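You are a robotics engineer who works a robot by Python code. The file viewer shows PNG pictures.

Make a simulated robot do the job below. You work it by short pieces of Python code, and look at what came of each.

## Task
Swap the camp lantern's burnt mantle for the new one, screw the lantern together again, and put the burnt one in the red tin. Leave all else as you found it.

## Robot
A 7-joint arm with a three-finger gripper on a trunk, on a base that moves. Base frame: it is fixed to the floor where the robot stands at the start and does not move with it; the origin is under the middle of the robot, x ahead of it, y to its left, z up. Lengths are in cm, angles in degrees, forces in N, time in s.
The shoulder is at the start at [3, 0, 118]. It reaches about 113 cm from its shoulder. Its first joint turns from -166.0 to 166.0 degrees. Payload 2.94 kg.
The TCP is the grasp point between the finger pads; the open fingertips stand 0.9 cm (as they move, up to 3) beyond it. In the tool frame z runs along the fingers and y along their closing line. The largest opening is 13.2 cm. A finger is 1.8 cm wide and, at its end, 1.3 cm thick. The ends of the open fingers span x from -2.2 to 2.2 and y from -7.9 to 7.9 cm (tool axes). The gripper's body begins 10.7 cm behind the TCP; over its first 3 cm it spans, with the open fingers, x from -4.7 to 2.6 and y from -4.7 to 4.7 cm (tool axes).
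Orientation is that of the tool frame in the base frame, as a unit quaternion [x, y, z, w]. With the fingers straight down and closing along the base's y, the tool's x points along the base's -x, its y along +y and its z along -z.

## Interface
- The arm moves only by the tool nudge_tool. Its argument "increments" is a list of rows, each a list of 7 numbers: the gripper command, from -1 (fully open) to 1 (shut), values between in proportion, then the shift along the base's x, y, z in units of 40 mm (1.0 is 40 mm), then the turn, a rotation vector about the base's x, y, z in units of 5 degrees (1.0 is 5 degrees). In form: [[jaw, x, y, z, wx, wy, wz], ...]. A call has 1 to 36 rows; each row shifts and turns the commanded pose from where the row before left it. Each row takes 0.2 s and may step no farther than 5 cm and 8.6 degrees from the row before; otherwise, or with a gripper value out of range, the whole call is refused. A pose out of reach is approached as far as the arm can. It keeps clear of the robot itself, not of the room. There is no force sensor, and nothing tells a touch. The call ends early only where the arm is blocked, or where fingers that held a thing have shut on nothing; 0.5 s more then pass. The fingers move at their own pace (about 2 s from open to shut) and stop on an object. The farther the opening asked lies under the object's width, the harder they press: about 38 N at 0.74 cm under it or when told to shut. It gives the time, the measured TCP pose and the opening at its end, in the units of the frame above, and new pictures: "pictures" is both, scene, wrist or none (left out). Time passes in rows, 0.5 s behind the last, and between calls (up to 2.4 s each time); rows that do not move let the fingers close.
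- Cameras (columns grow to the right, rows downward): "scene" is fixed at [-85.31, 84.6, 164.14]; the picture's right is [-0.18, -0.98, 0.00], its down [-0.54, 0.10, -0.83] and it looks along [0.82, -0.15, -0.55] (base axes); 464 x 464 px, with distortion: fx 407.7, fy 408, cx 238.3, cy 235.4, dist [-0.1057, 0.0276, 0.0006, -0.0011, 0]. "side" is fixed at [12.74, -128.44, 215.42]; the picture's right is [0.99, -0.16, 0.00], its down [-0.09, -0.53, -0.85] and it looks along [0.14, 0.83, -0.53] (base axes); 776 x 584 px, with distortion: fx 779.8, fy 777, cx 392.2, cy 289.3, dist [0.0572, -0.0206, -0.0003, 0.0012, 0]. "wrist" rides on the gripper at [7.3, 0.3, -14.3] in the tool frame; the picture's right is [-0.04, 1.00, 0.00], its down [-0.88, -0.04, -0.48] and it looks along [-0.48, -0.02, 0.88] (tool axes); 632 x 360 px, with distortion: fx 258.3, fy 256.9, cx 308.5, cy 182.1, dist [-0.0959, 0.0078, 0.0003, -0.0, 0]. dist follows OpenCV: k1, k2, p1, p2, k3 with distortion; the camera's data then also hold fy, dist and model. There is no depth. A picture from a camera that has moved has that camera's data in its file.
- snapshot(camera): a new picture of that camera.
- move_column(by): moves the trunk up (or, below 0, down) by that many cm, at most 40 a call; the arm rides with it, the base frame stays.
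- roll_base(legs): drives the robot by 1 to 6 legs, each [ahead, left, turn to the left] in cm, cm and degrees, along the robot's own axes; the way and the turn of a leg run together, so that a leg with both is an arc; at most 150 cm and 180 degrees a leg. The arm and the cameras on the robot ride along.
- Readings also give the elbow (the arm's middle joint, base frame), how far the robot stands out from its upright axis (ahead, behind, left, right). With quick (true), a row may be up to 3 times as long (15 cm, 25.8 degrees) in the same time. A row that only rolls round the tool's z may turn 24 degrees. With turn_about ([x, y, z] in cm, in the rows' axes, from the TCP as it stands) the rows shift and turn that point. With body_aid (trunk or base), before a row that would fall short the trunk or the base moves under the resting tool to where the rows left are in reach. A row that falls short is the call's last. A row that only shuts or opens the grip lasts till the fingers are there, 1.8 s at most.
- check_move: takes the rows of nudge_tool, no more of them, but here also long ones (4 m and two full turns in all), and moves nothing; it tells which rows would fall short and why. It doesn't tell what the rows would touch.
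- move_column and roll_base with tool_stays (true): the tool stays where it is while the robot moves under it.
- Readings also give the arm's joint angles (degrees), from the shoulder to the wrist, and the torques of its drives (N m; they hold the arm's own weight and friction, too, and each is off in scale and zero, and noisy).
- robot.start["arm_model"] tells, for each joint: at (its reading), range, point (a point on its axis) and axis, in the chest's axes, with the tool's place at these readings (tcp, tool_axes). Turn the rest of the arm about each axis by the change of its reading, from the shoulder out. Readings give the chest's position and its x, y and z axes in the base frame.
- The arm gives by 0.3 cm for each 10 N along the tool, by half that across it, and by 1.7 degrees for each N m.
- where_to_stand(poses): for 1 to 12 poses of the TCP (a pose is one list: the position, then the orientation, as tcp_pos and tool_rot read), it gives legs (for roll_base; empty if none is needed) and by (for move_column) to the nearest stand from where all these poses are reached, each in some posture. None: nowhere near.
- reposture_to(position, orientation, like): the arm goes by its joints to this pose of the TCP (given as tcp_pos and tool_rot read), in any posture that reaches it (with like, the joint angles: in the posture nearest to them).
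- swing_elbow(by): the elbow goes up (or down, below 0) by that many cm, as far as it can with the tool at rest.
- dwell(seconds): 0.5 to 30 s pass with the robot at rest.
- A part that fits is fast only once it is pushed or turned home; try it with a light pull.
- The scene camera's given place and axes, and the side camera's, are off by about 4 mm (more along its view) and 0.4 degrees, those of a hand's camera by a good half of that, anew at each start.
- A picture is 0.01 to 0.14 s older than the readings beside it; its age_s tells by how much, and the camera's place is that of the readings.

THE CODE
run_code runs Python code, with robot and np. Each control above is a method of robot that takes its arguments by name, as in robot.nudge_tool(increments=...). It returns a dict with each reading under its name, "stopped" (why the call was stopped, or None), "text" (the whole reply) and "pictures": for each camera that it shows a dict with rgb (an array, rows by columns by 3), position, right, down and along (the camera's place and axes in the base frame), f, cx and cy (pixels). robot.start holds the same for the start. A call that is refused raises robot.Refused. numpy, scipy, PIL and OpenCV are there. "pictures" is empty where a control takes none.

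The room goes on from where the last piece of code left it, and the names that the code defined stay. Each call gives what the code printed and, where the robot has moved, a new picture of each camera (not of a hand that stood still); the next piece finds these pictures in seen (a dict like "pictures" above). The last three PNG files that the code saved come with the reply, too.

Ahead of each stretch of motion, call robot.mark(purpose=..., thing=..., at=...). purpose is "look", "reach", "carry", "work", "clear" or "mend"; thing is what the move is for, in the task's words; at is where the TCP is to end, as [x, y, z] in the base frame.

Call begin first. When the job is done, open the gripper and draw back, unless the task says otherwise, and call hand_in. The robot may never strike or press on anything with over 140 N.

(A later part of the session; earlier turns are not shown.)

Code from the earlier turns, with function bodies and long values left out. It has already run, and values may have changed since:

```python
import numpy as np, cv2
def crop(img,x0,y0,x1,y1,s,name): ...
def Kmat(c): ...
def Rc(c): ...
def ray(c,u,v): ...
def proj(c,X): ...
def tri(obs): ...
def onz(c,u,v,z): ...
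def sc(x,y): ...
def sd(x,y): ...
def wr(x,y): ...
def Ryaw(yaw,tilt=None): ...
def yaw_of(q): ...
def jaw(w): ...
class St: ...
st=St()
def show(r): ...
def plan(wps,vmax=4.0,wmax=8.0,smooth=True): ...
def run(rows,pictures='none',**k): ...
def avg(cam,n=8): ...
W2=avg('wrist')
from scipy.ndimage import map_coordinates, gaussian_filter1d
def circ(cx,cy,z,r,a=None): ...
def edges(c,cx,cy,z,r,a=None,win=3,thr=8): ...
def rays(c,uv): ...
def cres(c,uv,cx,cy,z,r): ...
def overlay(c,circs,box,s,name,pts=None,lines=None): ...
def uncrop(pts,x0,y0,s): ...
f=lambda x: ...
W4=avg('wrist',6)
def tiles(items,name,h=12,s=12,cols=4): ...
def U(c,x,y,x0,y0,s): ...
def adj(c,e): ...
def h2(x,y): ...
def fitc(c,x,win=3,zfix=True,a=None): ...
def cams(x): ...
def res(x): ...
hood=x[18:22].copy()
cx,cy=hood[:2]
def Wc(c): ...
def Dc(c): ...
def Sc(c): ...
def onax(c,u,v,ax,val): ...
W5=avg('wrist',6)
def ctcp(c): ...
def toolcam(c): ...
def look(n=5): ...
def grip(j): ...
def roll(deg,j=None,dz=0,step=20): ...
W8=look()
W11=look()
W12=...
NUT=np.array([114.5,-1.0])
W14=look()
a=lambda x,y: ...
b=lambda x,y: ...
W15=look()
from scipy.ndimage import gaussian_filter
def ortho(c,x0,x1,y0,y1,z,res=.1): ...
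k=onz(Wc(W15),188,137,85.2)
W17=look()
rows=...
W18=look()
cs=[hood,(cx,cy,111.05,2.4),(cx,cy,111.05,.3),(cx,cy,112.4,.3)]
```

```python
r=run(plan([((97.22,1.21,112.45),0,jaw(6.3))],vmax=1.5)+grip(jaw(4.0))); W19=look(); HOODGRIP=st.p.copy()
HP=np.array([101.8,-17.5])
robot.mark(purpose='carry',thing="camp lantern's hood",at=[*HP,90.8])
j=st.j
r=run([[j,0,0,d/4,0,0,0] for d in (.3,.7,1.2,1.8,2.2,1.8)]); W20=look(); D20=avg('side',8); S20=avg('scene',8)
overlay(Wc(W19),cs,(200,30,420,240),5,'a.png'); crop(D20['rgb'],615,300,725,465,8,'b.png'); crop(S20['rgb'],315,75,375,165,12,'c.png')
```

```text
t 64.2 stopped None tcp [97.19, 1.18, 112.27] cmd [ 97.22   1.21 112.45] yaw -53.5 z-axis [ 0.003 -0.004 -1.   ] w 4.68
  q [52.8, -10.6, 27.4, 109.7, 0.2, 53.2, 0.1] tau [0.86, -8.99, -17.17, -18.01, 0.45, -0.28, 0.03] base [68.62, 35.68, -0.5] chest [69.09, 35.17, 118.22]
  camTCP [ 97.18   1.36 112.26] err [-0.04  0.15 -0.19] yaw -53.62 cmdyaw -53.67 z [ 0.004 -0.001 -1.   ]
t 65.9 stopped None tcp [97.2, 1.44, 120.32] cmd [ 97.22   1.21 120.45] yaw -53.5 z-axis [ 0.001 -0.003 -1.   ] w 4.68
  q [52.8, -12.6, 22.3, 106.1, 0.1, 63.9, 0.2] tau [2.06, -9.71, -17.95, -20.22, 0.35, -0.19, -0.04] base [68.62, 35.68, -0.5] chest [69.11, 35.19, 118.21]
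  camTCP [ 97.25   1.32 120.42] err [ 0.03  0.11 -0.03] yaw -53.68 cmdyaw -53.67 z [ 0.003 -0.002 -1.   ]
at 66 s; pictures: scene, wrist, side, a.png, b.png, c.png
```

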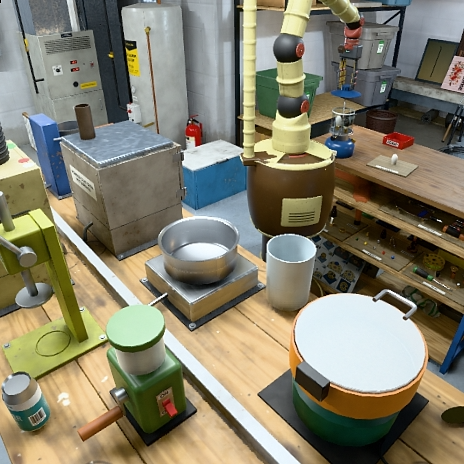

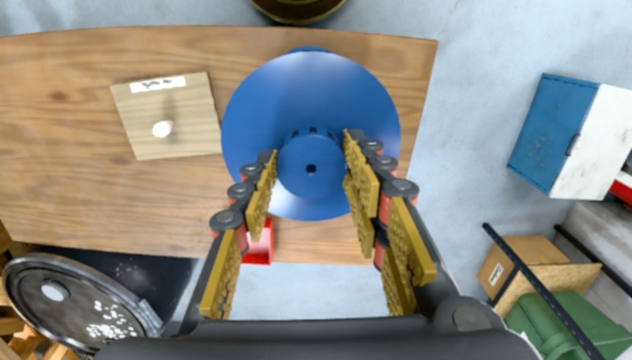

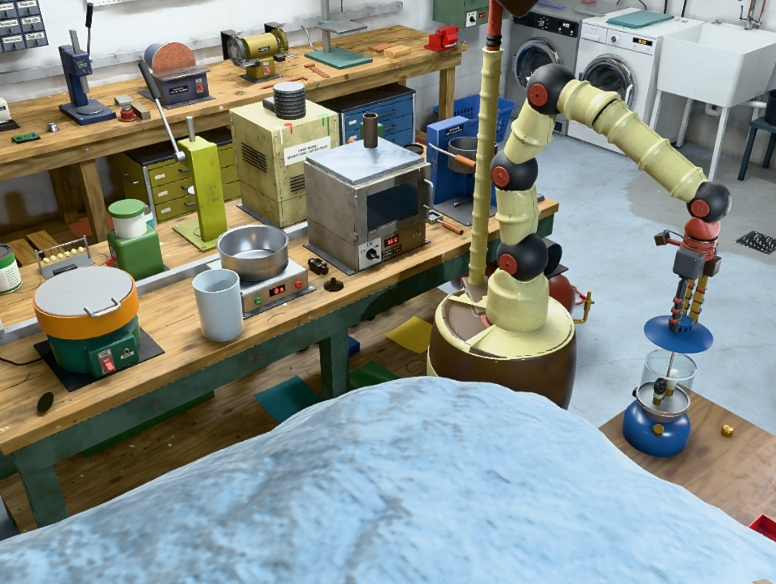

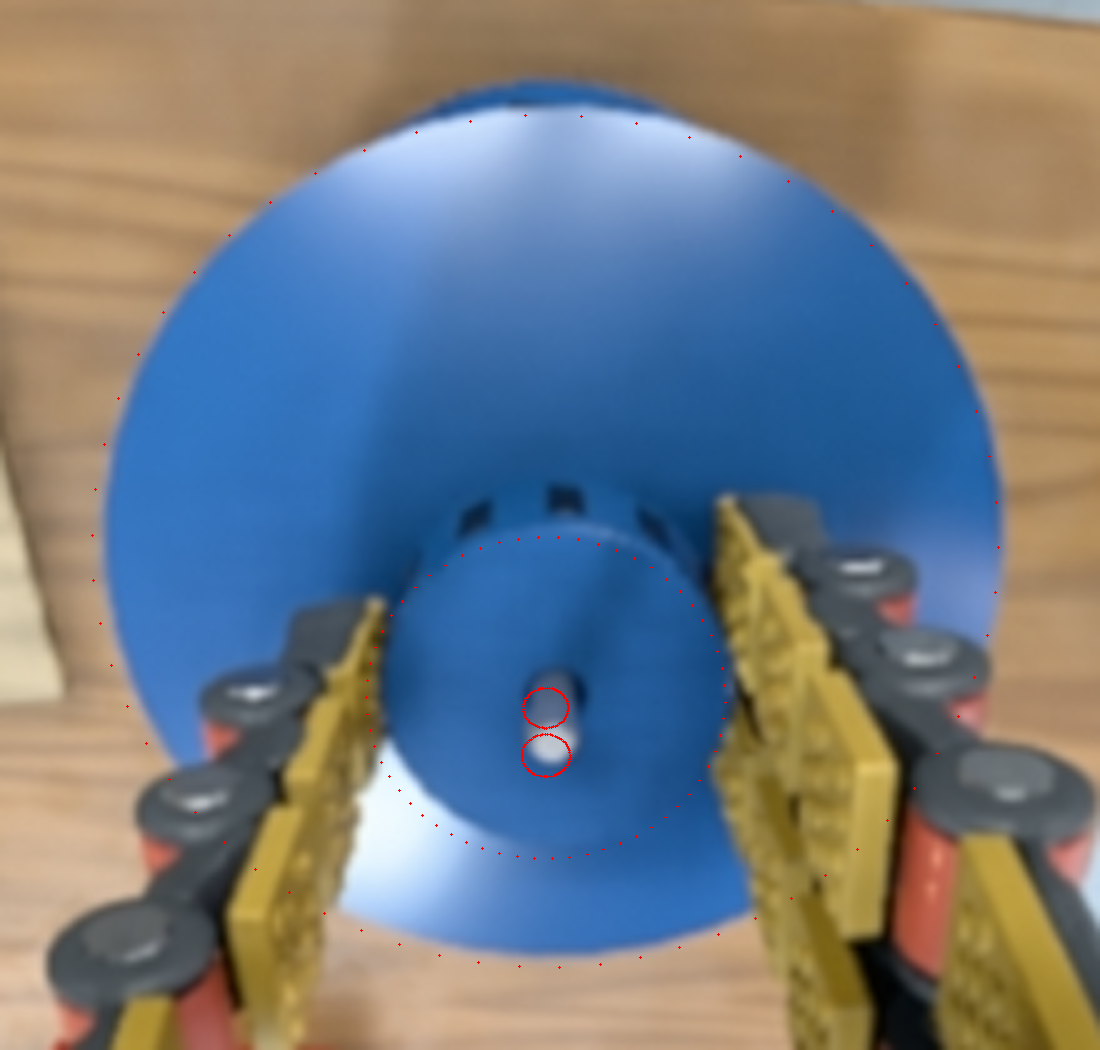

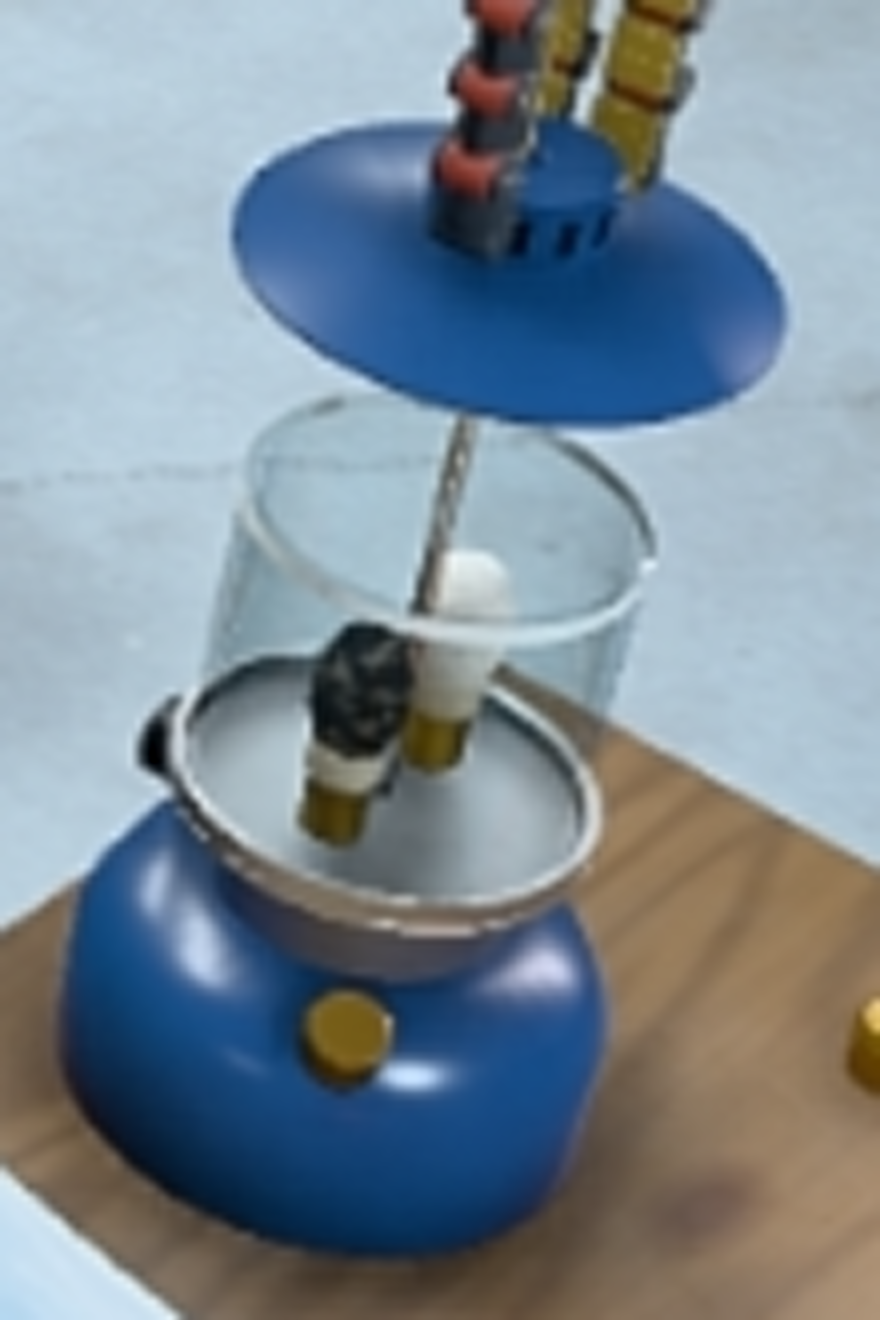

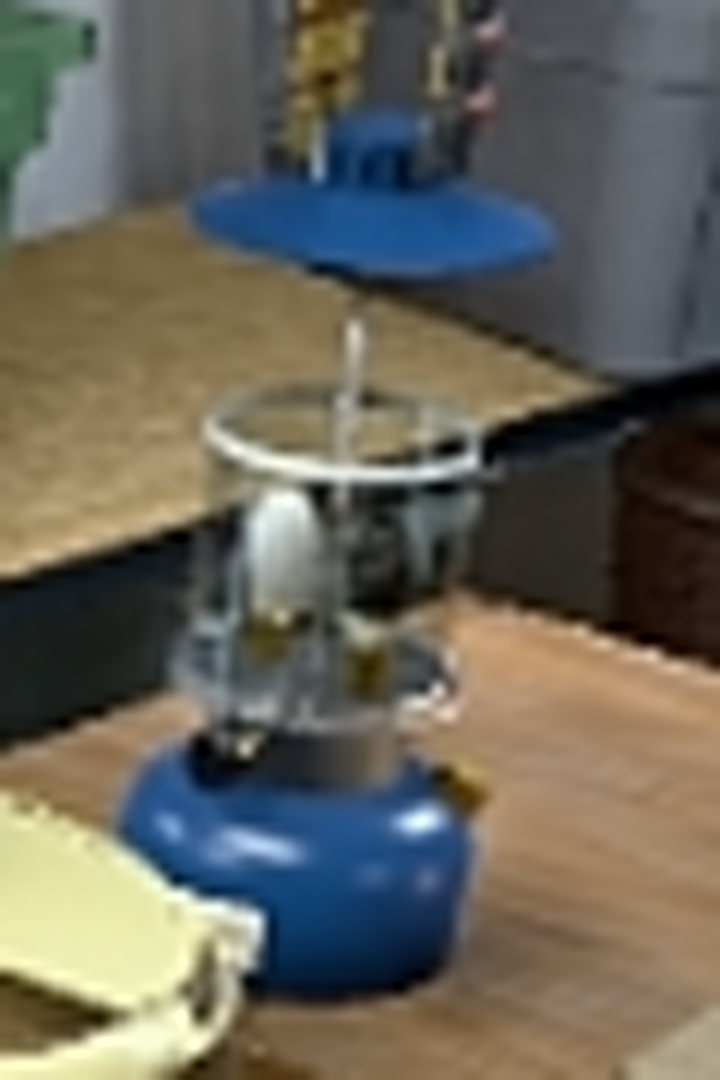

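```python
rows=plan([((100.5,-12,120.4),0,None),((*HP,115),0,None),((*HP,92.3),0,None)],vmax=3.8)
r=run(rows); W21=look()
r=run([[j,0,0,-d/4,0,0,0] for d in (.8,.5,.25)]); W22=look(); D22=avg('side',6)
crop(D22['rgb'],660,420,770,530,9,'b.png')
```

```text
t 69.0 stopped None tcp [101.63, -17.36, 92.08] cmd [101.8 -17.5  92.3] yaw -53.5 z-axis [ 0.001 -0.003 -1.   ] w 4.68
  q [59.9, 24.1, 31.4, 84.0, 0.2, 40.0, -7.0] tau [1.34, -22.23, -23.57, -16.83, 0.12, -0.05, 0.02] base [68.62, 35.68, -0.5] chest [69.07, 34.82, 118.16]
  camTCP [101.61 -17.43  92.2 ] err [-0.19  0.07 -0.1 ] yaw -53.67 cmdyaw -53.67 z [ 0.002 -0.002 -1.   ]
t 69.8 stopped None tcp [101.67, -17.43, 91.02] cmd [101.8  -17.5   90.75] yaw -53.5 z-axis [ 0.001 -0.003 -1.   ] w 4.68
  q [59.9, 25.3, 31.7, 83.3, 0.1, 39.2, -7.0] tau [1.2, -18.38, -19.13, -14.32, 0.05, -0.88, 0.14] base [68.62, 35.68, -0.5] chest [69.02, 34.96, 118.16]
  camTCP [101.79 -17.57  91.16] err [-0.01 -0.07  0.41] yaw -53.69 cmdyaw -53.67 z [ 0.004 -0.003 -1.   ]
at 70 s; pictures: scene, wrist, side, b.png
```

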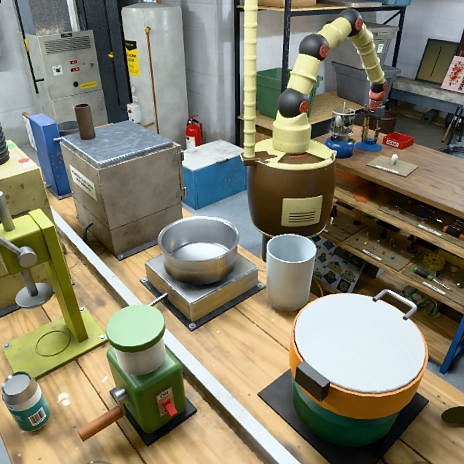

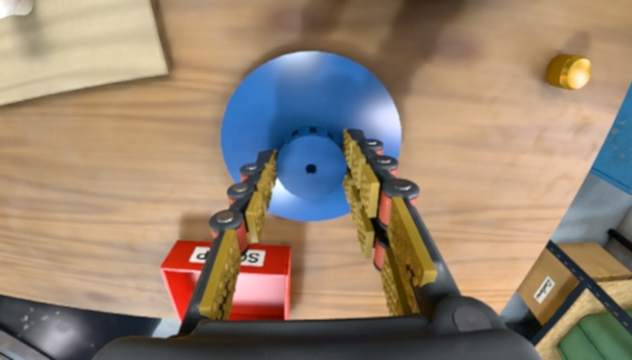

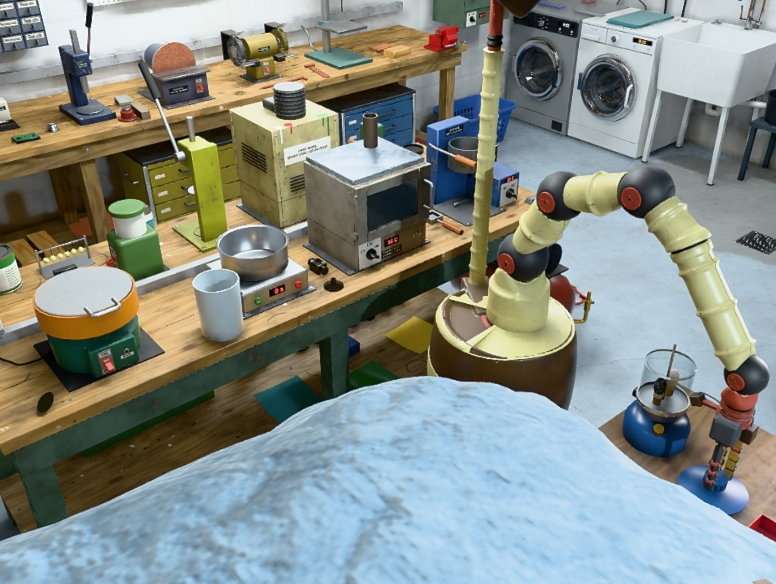

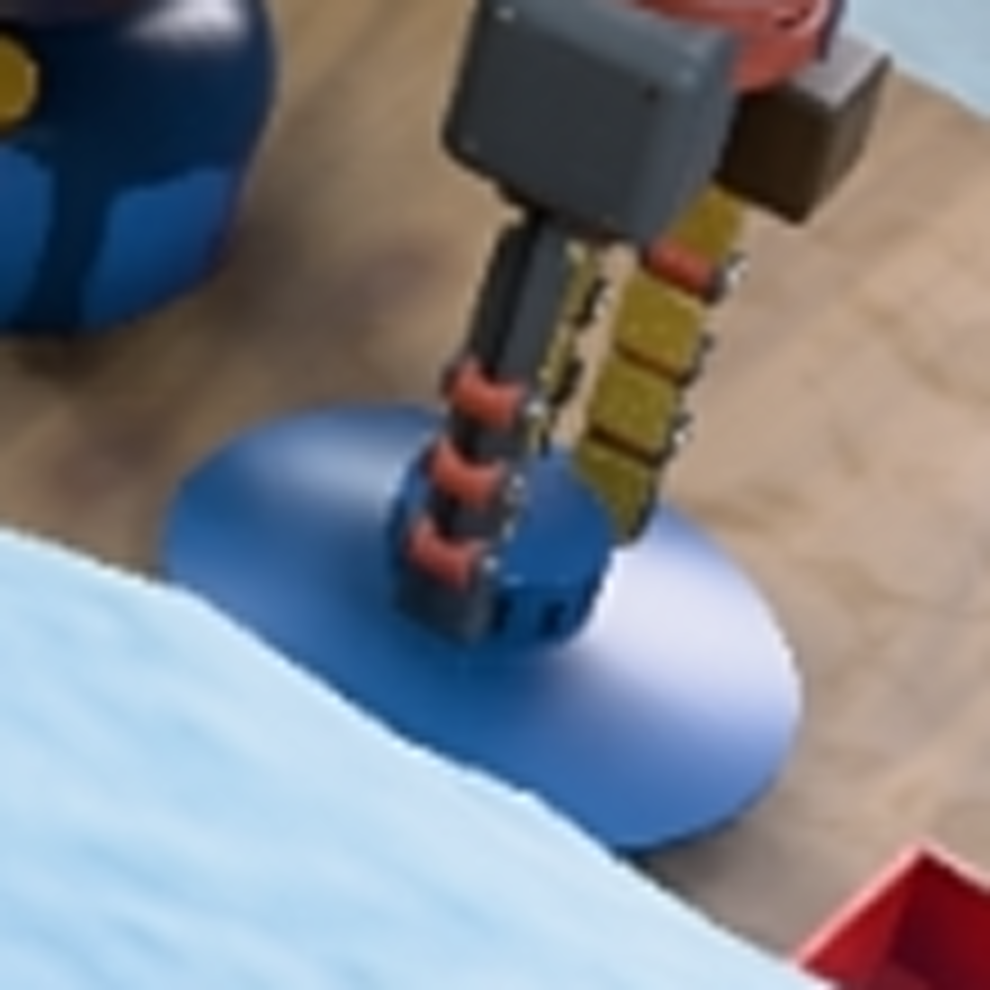

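```python
HOODZ=91.15
robot.mark(purpose='clear',thing="camp lantern's hood",at=[*HP,96])
r=run([[j,0,0,.35/4,0,0,0]]+grip(jaw(6.5))); W23=look()
robot.mark(purpose='reach',thing="camp lantern's glass globe",at=[97.22,1.21,105.5])
rows=plan([((*HP,96),0,None),((*HP,110),0,jaw(11)),((100.5,-12,116),0,-1),((97.8,-1,116),0,None),((97.22,1.21,113),0,None),((97.22,1.21,111),0,None)],vmax=4)
r=run(rows); W24=look(8)
overlay(Wc(W23),[(*HP,86.05,7.2),(*HP,89.75,2.4),(*HP,89.75,.35)],(200,30,420,240),5,'b.png')
gl=[(cx,cy,107.4,5.4),(cx,cy,97.6,5.4)]
overlay(Wc(W24),gl,(215,40,405,230),6,'a.png'); overlay(Dc(D20),gl,(625,335,705,425),12,'c.png')
```

```text
t 70.9 stopped None tcp [101.7, -17.38, 90.86] cmd [101.8 -17.5  91.1] yaw -53.5 z-axis [ 0.001 -0.003 -1.   ] w 6.49
  q [59.9, 25.2, 31.8, 83.5, 0.1, 39.1, -7.0] tau [1.3, -22.39, -22.32, -15.39, 0.18, -0.17, 0.02] base [68.62, 35.67, -0.5] chest [69.14, 34.92, 118.34]
  camTCP [101.72 -17.55  91.03] err [-0.08 -0.05 -0.07] yaw -53.61 cmdyaw -53.67 z [ 0.001 -0.002 -1.   ]
t 74.3 stopped None tcp [97.18, 1.29, 110.92] cmd [ 97.22   1.21 111.  ] yaw -53.5 z-axis [ 0.004 -0.006 -1.   ] w 13.08
  q [52.9, -10.4, 28.8, 110.0, 0.1, 51.2, 0.0] tau [1.26, -9.68, -17.88, -18.51, 0.32, -0.19, 0.02] base [68.62, 35.68, -0.5] chest [68.96, 35.18, 118.28]
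  camTCP [ 97.16   1.25 111.06] err [-0.06  0.04  0.06] yaw -53.55 cmdyaw -53.67 z [ 0.004 -0.005 -1.   ]
at 74 s; pictures: scene, wrist, side, b.png, a.png, c.png
```

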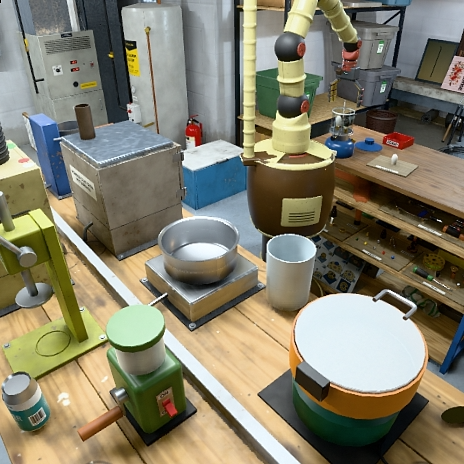

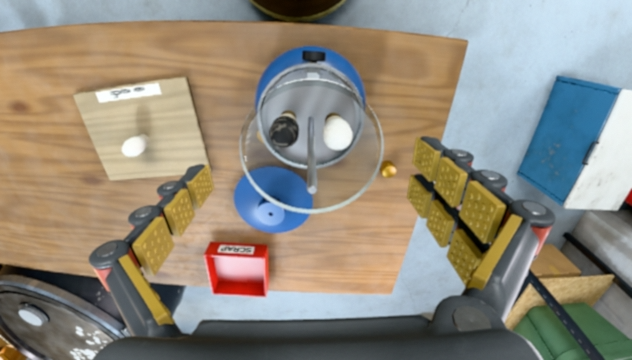

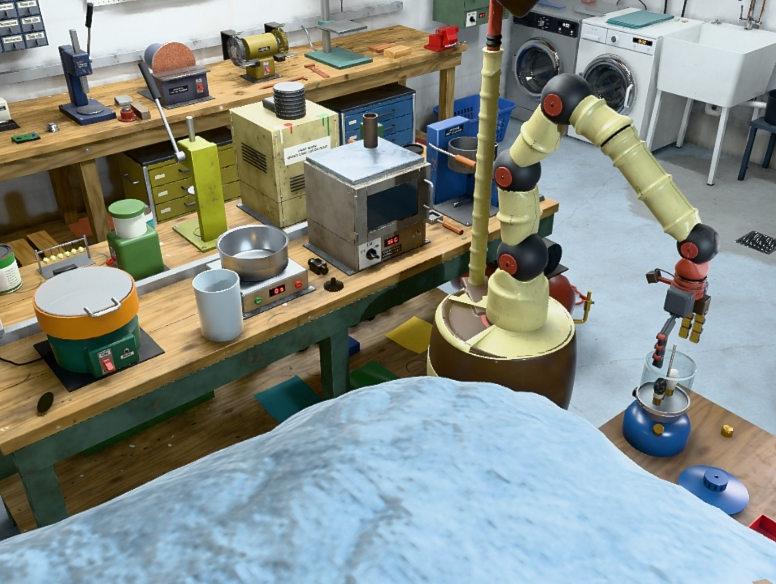

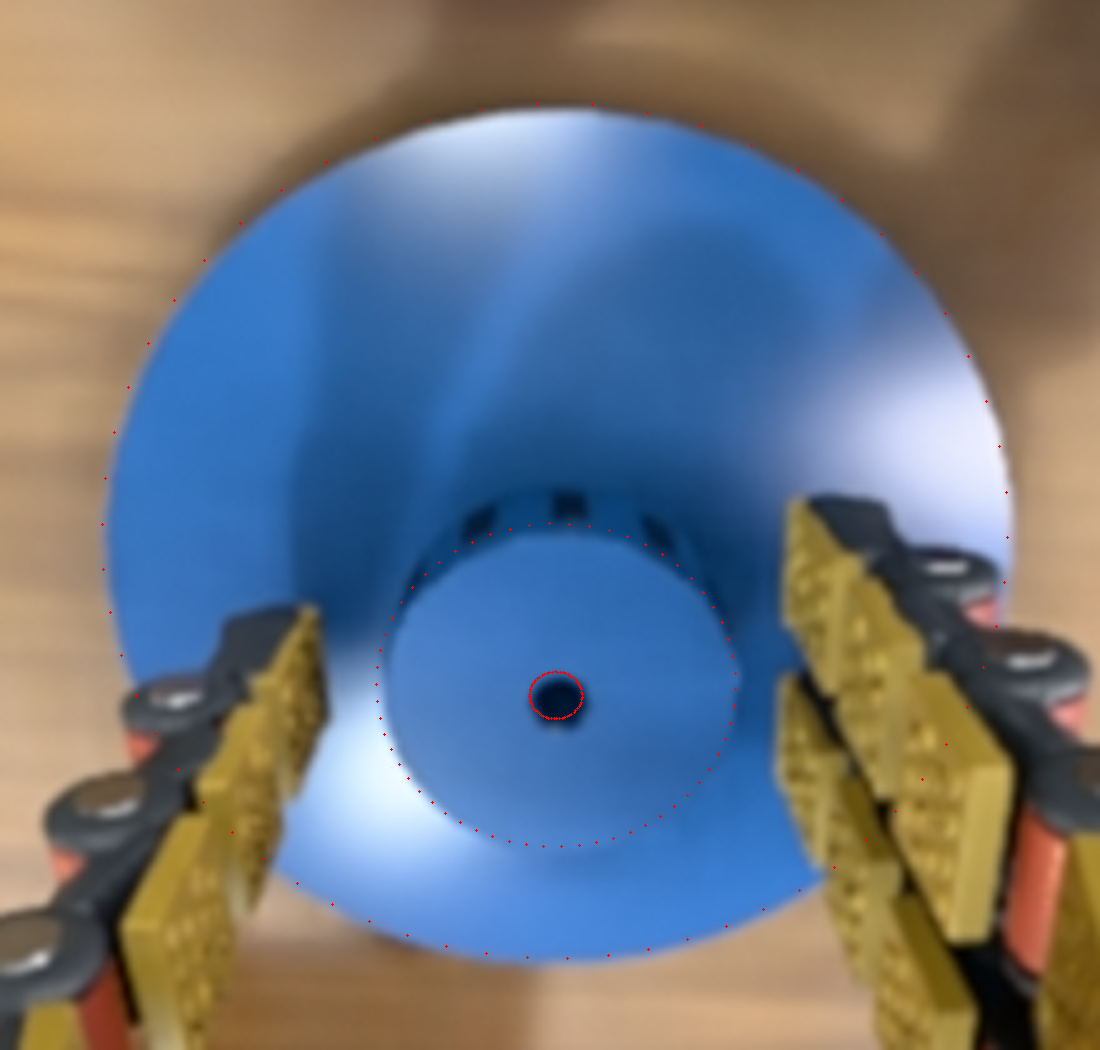

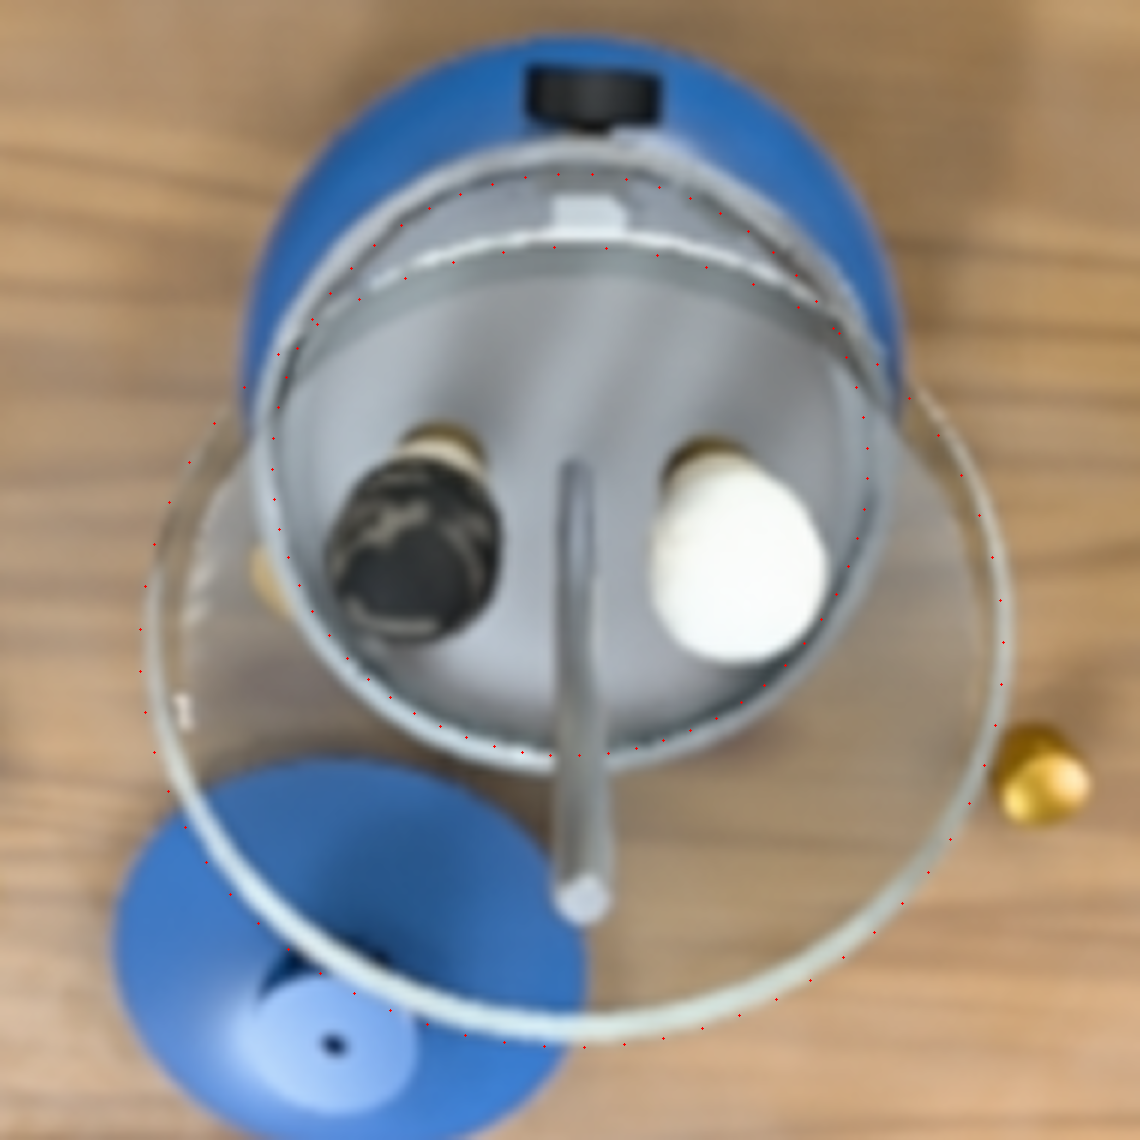

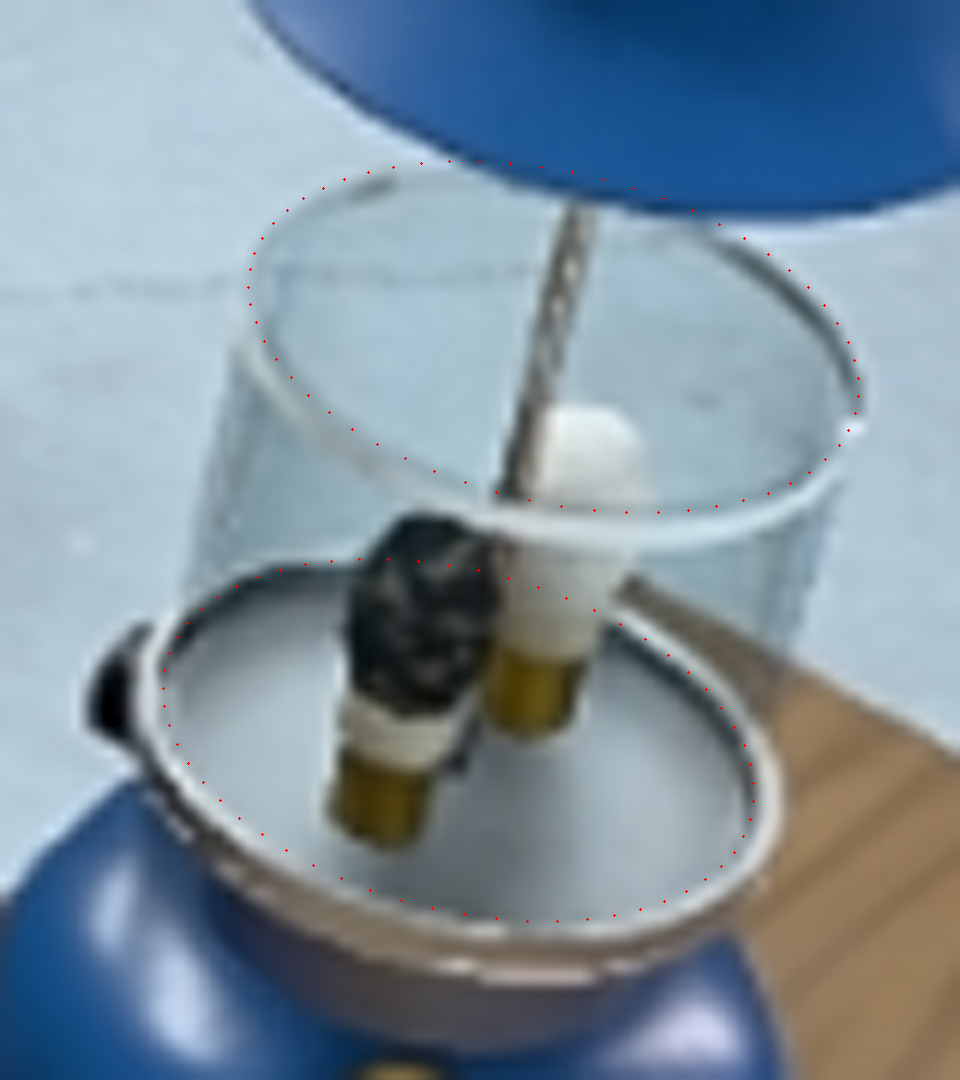

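```python
r=run(plan([((97.22,1.21,105.3),0,jaw(12.6))],vmax=2.2)); W25=look(8)
r=run(grip(jaw(10.5))); W26=look(8); GLGRIP=st.p.copy(); D26=avg('side',8)
gl=[(cx,cy,107.0,5.5),(cx,cy,97.6,5.9)]
overlay(Wc(W25),gl,(190,35,430,295),4,'a.png');overlay(Wc(W26),gl,(190,35,430,295),4,'b.png'); overlay(Dc(D26),gl,(625,335,705,425),12,'c.png')
```

```text
t 75.7 stopped None tcp [97.12, 1.31, 105.08] cmd [ 97.22   1.21 105.3 ] yaw -53.5 z-axis [ 0.001 -0.003 -1.   ] w 12.76
  q [52.9, -7.5, 32.7, 111.0, 0.1, 43.5, -0.1] tau [1.95, -10.64, -18.25, -17.02, 0.31, -0.2, -0.06] base [68.62, 35.68, -0.5] chest [68.98, 35.15, 118.28]
  camTCP [ 97.1    1.26 105.14] err [-0.12  0.05 -0.16] yaw -53.48 cmdyaw -53.67 z [ 0.001 -0.004 -1.   ]
t 77.2 stopped None tcp [97.1, 1.34, 105.13] cmd [ 97.22   1.21 105.3 ] yaw -53.5 z-axis [-0.001 -0.002 -1.   ] w 10.85
  q [52.9, -7.5, 32.7, 110.9, 0.1, 43.7, -0.1] tau [0.73, -10.09, -17.28, -16.06, 0.04, -0.03, 0.14] base [68.62, 35.68, -0.5] chest [68.97, 35.17, 118.29]
  camTCP [ 97.15   1.15 105.24] err [-0.07 -0.06 -0.06] yaw -53.47 cmdyaw -53.67 z [ 0.002 -0.002 -1.   ]
at 77 s; pictures: scene, wrist, side, a.png, b.png, c.png
```

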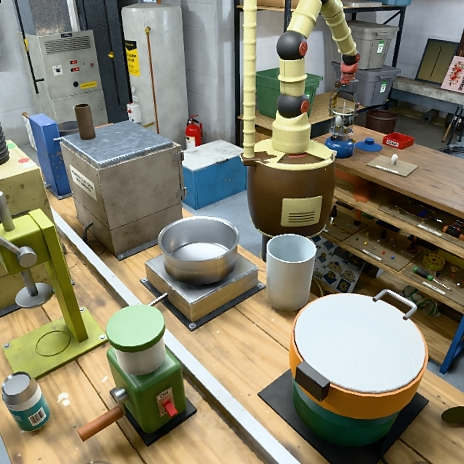

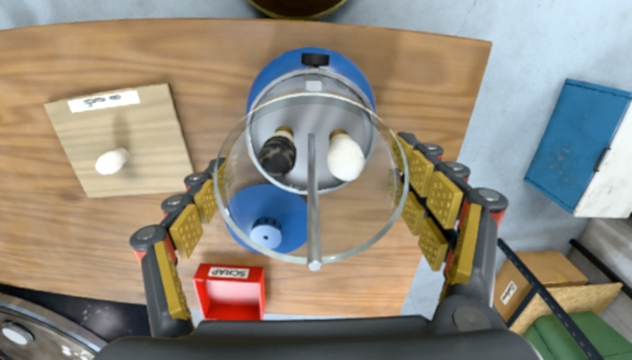

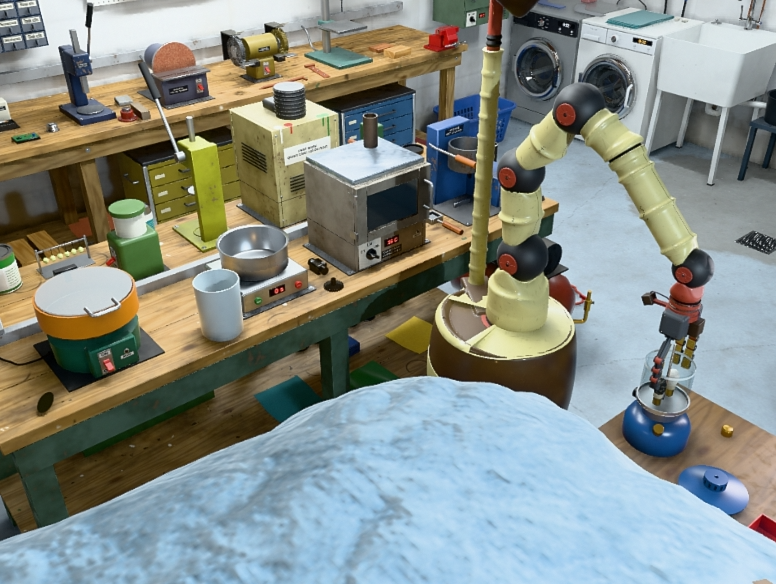

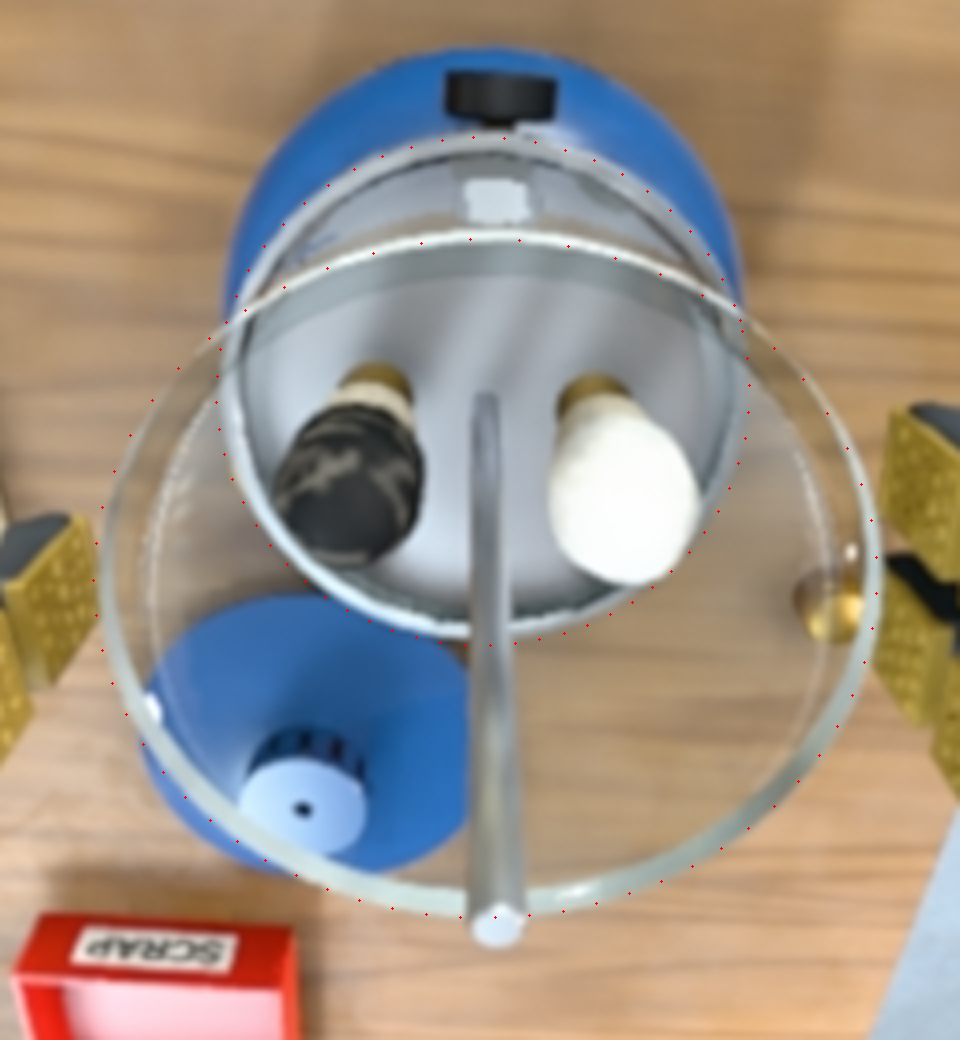

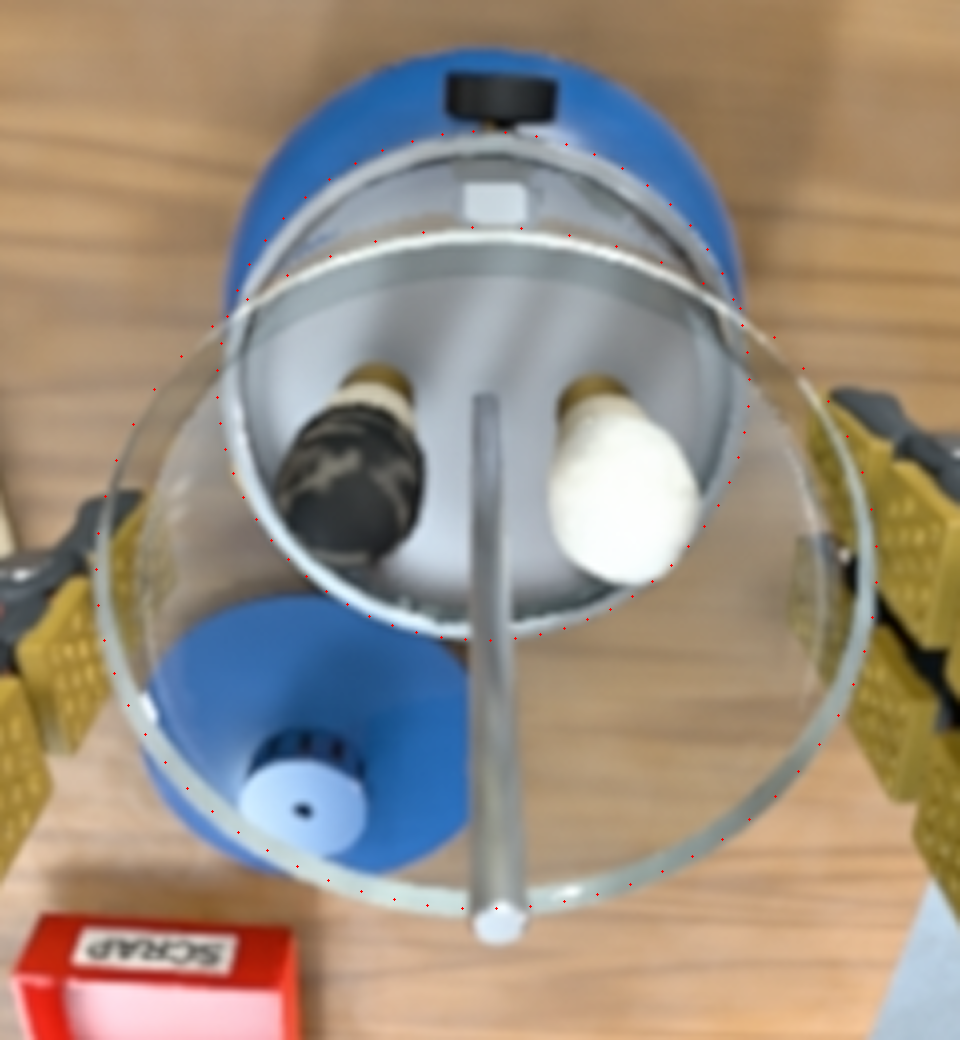

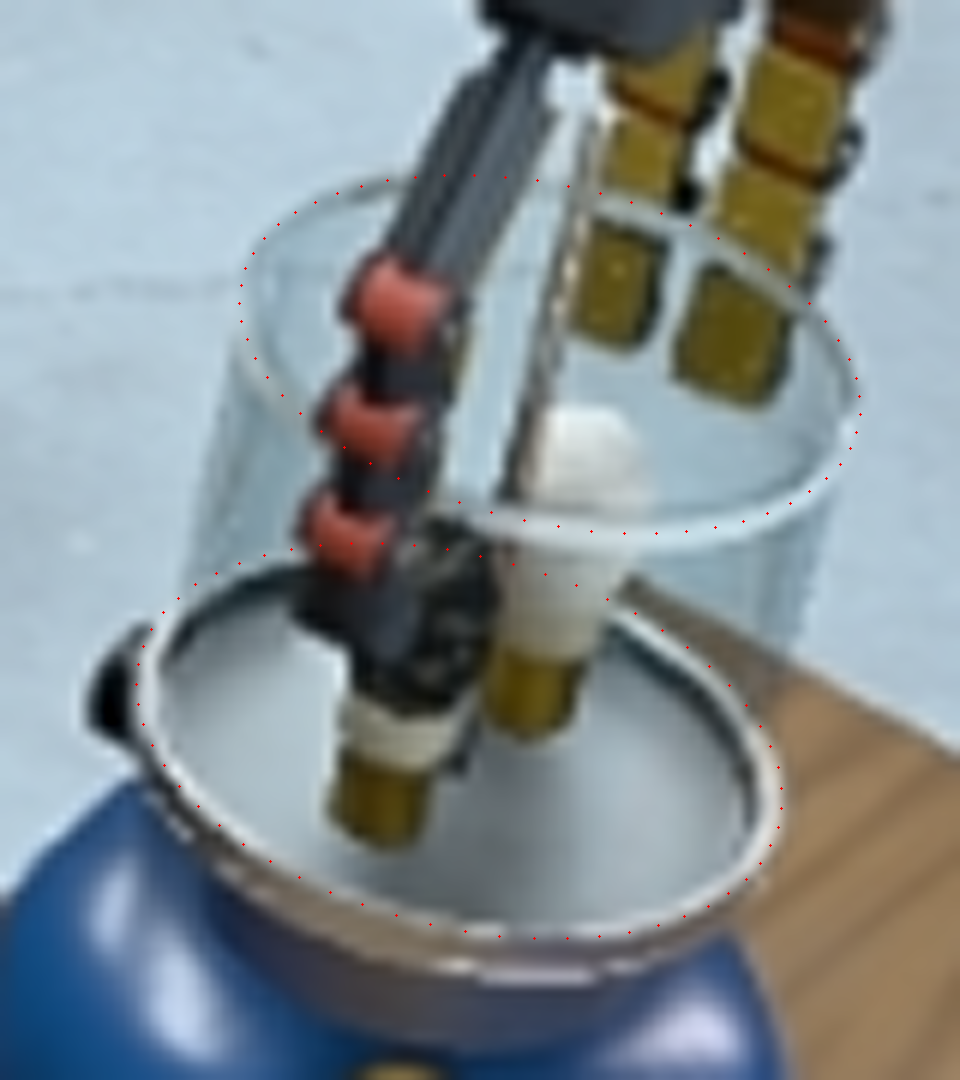

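```python
GP=np.array([118.5,-16.0]); j=st.j
robot.mark(purpose='carry',thing="camp lantern's glass globe",at=[*GP,94])
def rimpos(c):
    T=toolcam(c); a=np.r_[np.arange(120,170,3),np.arange(192,240,3),np.arange(-45,45,3)]
    x,e=fitc(T,[0.03,0.0,-1.75,5.47],win=2,a=a); return x.round(2),len(e)
r=run([[j,0,0,d/4,0,0,0] for d in (.3,.7,1.2,.8)]); W27=look(); print(rimpos(W26),rimpos(W27))
crop(W27['rgb'],190,35,430,295,4,'a.png')
```

```text
t 78.4 stopped None tcp [97.04, 1.32, 108.01] cmd [ 97.22   1.21 108.3 ] yaw -53.5 z-axis [-0.001 -0.002 -1.   ] w 10.85
  q [52.8, -9.0, 30.6, 110.5, 0.0, 47.7, 0.1] tau [1.88, -10.66, -19.03, -18.49, 0.29, -0.05, -0.06] base [68.62, 35.68, -0.5] chest [68.97, 35.16, 118.28]
  camTCP [ 97.11   1.18 108.31] err [-0.11 -0.03  0.01] yaw -53.51 cmdyaw -53.67 z [-0.001 -0.002 -1.   ]
(array([-0.12,  0.04, -1.75,  5.57]), 55) (array([-0.12,  0.03, -1.75,  5.57]), 56)
at 78 s; pictures: scene, wrist, side, a.png
```

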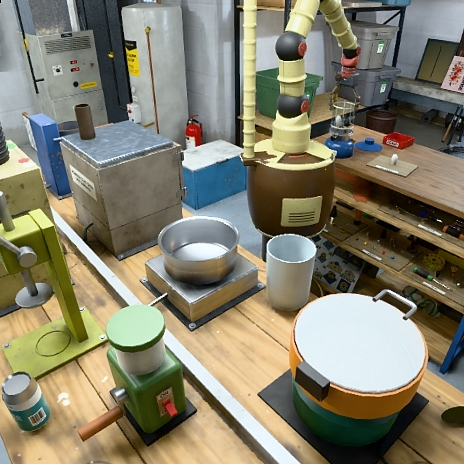

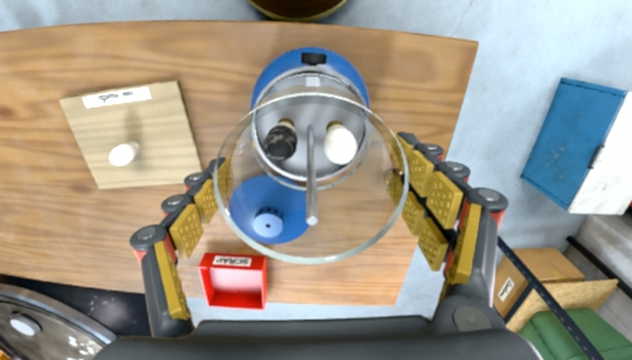

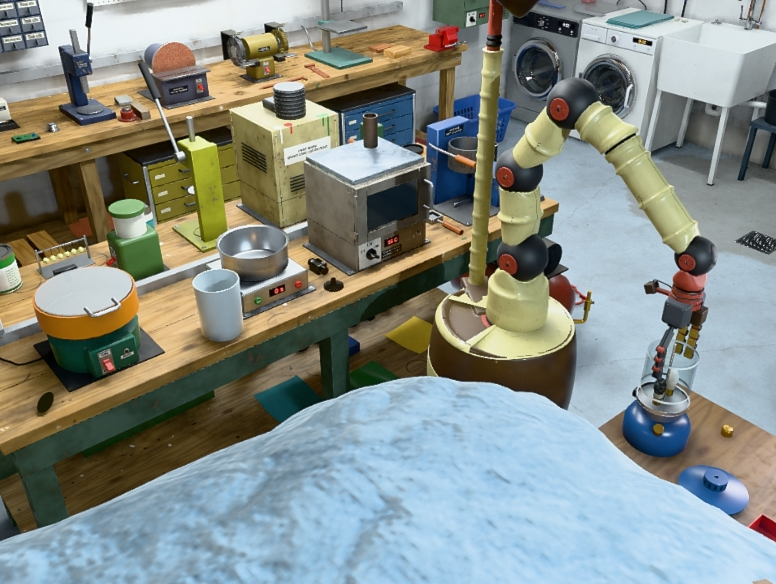

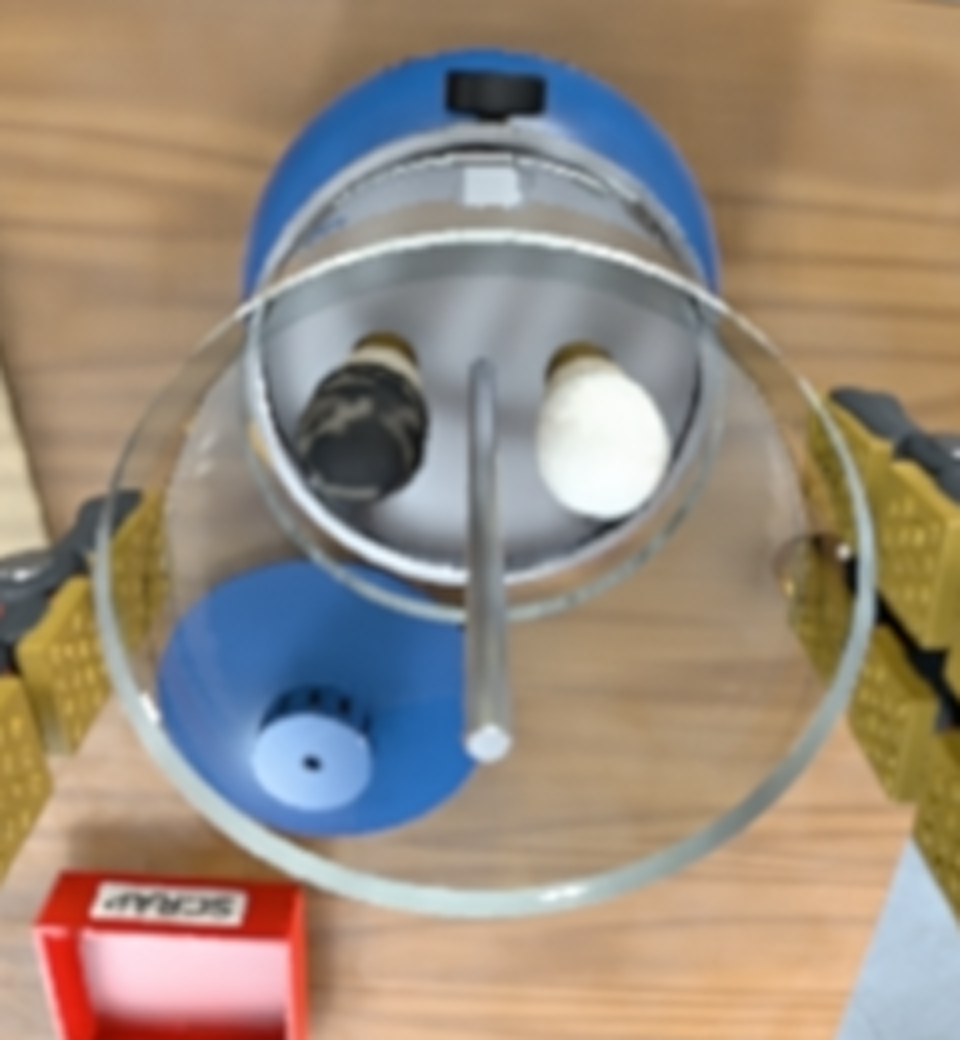

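```python
T=toolcam(W27); print(onax(T,*uncrop([(450,622)],190,35,4)[0],0,-5.55))
print(tri([U(Wc(W25),485,400,190,35,4),U(Dc(D26),457,770,625,335,12)]))
rows=plan([((97.22,1.21,122.5),0,None),((100,-1,125),0,None),((111,-10,124),0,None),((117.5,-15.2,117),0,None),((*GP,110),0,None),((*GP,95.6),0,None)],vmax=3.0)
print(len(rows),robot.check_move(increments=rows)['text'])
r=run(rows); W28=look(); print(rimpos(W28))
```

```text
[-5.55 -0.95  8.01]
(array([97.34,  1.28, 96.63]), [0.14, 0.14])
24 every row is in reach
t 83.6 stopped None tcp [118.35, -15.94, 95.53] cmd [118.5 -16.   95.6] yaw -53.5 z-axis [-0.001 -0.002 -1.   ] w 10.85
  q [47.2, 33.5, 24.7, 70.3, 0.0, 51.2, 5.7] tau [2.26, -25.76, -25.65, -19.13, 0.28, -0.1, -0.04] base [68.62, 35.68, -0.5] chest [69.26, 34.89, 118.2]
  camTCP [118.5  -15.86  95.72] err [-0.    0.14  0.12] yaw -53.50 cmdyaw -53.67 z [ 0.001 -0.002 -1.   ]
(array([-0.12,  0.04, -1.75,  5.57]), 56)
at 84 s; pictures: scene, wrist, side
```

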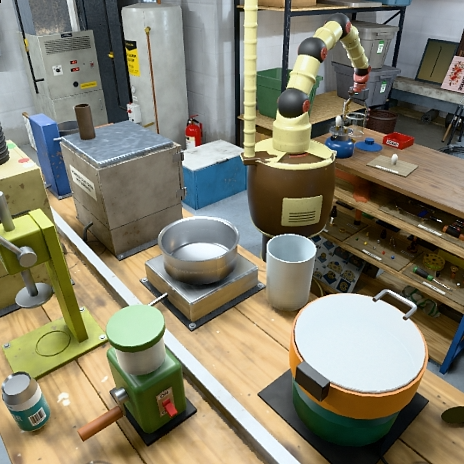

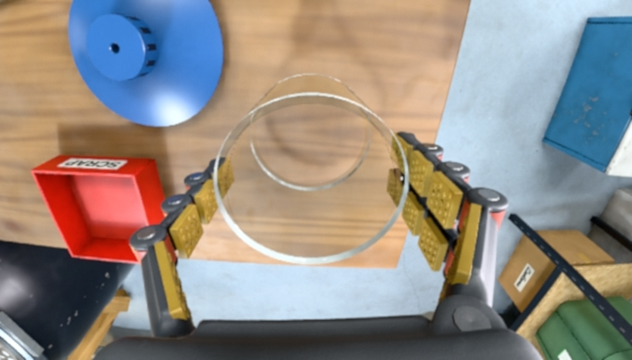

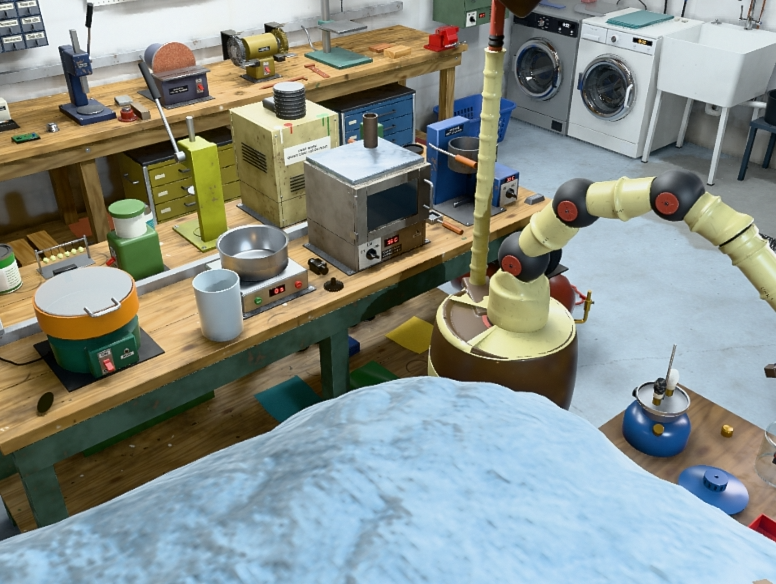

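```python
def tsum(r): return r['joint torques'][1]+r['joint torques'][2]+r['joint torques'][3]
t0=tsum(r)
r=run([[j,0,0,-d/4,0,0,0] for d in (.8,.5,.3,.15)]); print(tsum(r)-t0)
for i in range(3):
    if tsum(r)-t0>4: break
    r=run([[j,0,0,-.2/4,0,0,0]]); print(tsum(r)-t0)
W29=look(); print(rimpos(W29)); D29=avg('side',10); S29=avg('scene',10)
crop(D29['rgb'],630,338,700,425,12,'a.png'); crop(S29['rgb'],320,100,430,185,10,'b.png'); crop(W21['rgb'],0,0,100,70,10,'c.png')
```

```text
t 84.7 stopped None tcp [118.39, -15.9, 93.65] cmd [118.5  -16.    93.85] yaw -53.6 z-axis [-0.001 -0.002 -1.   ] w 10.85
  q [47.2, 34.8, 25.2, 69.9, 0.0, 49.7, 5.7] tau [1.52, -26.51, -25.61, -18.98, 0.27, -0.2, 0.01] base [68.62, 35.68, -0.5] chest [69.28, 34.88, 118.2]
-0.5600000000000165
t 85.2 stopped None tcp [118.41, -15.91, 93.62] cmd [118.5  -16.    93.65] yaw -53.6 z-axis [-0.001 -0.002 -1.   ] w 10.85
  q [47.1, 34.9, 25.2, 69.8, 0.0, 49.7, 5.7] tau [1.43, -24.71, -23.59, -17.82, 0.67, -0.54, -0.09] base [68.62, 35.68, -0.5] chest [69.24, 34.91, 118.21]
4.4199999999999875
  camTCP [118.52 -16.04  93.77] err [ 0.02 -0.04  0.12] yaw -53.38 cmdyaw -53.67 z [ 0.001 -0.002 -1.   ]
(array([-0.13,  0.04, -1.75,  5.58]), 54)
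at 85 s; pictures: scene, wrist, side, a.png, b.png, c.png
```

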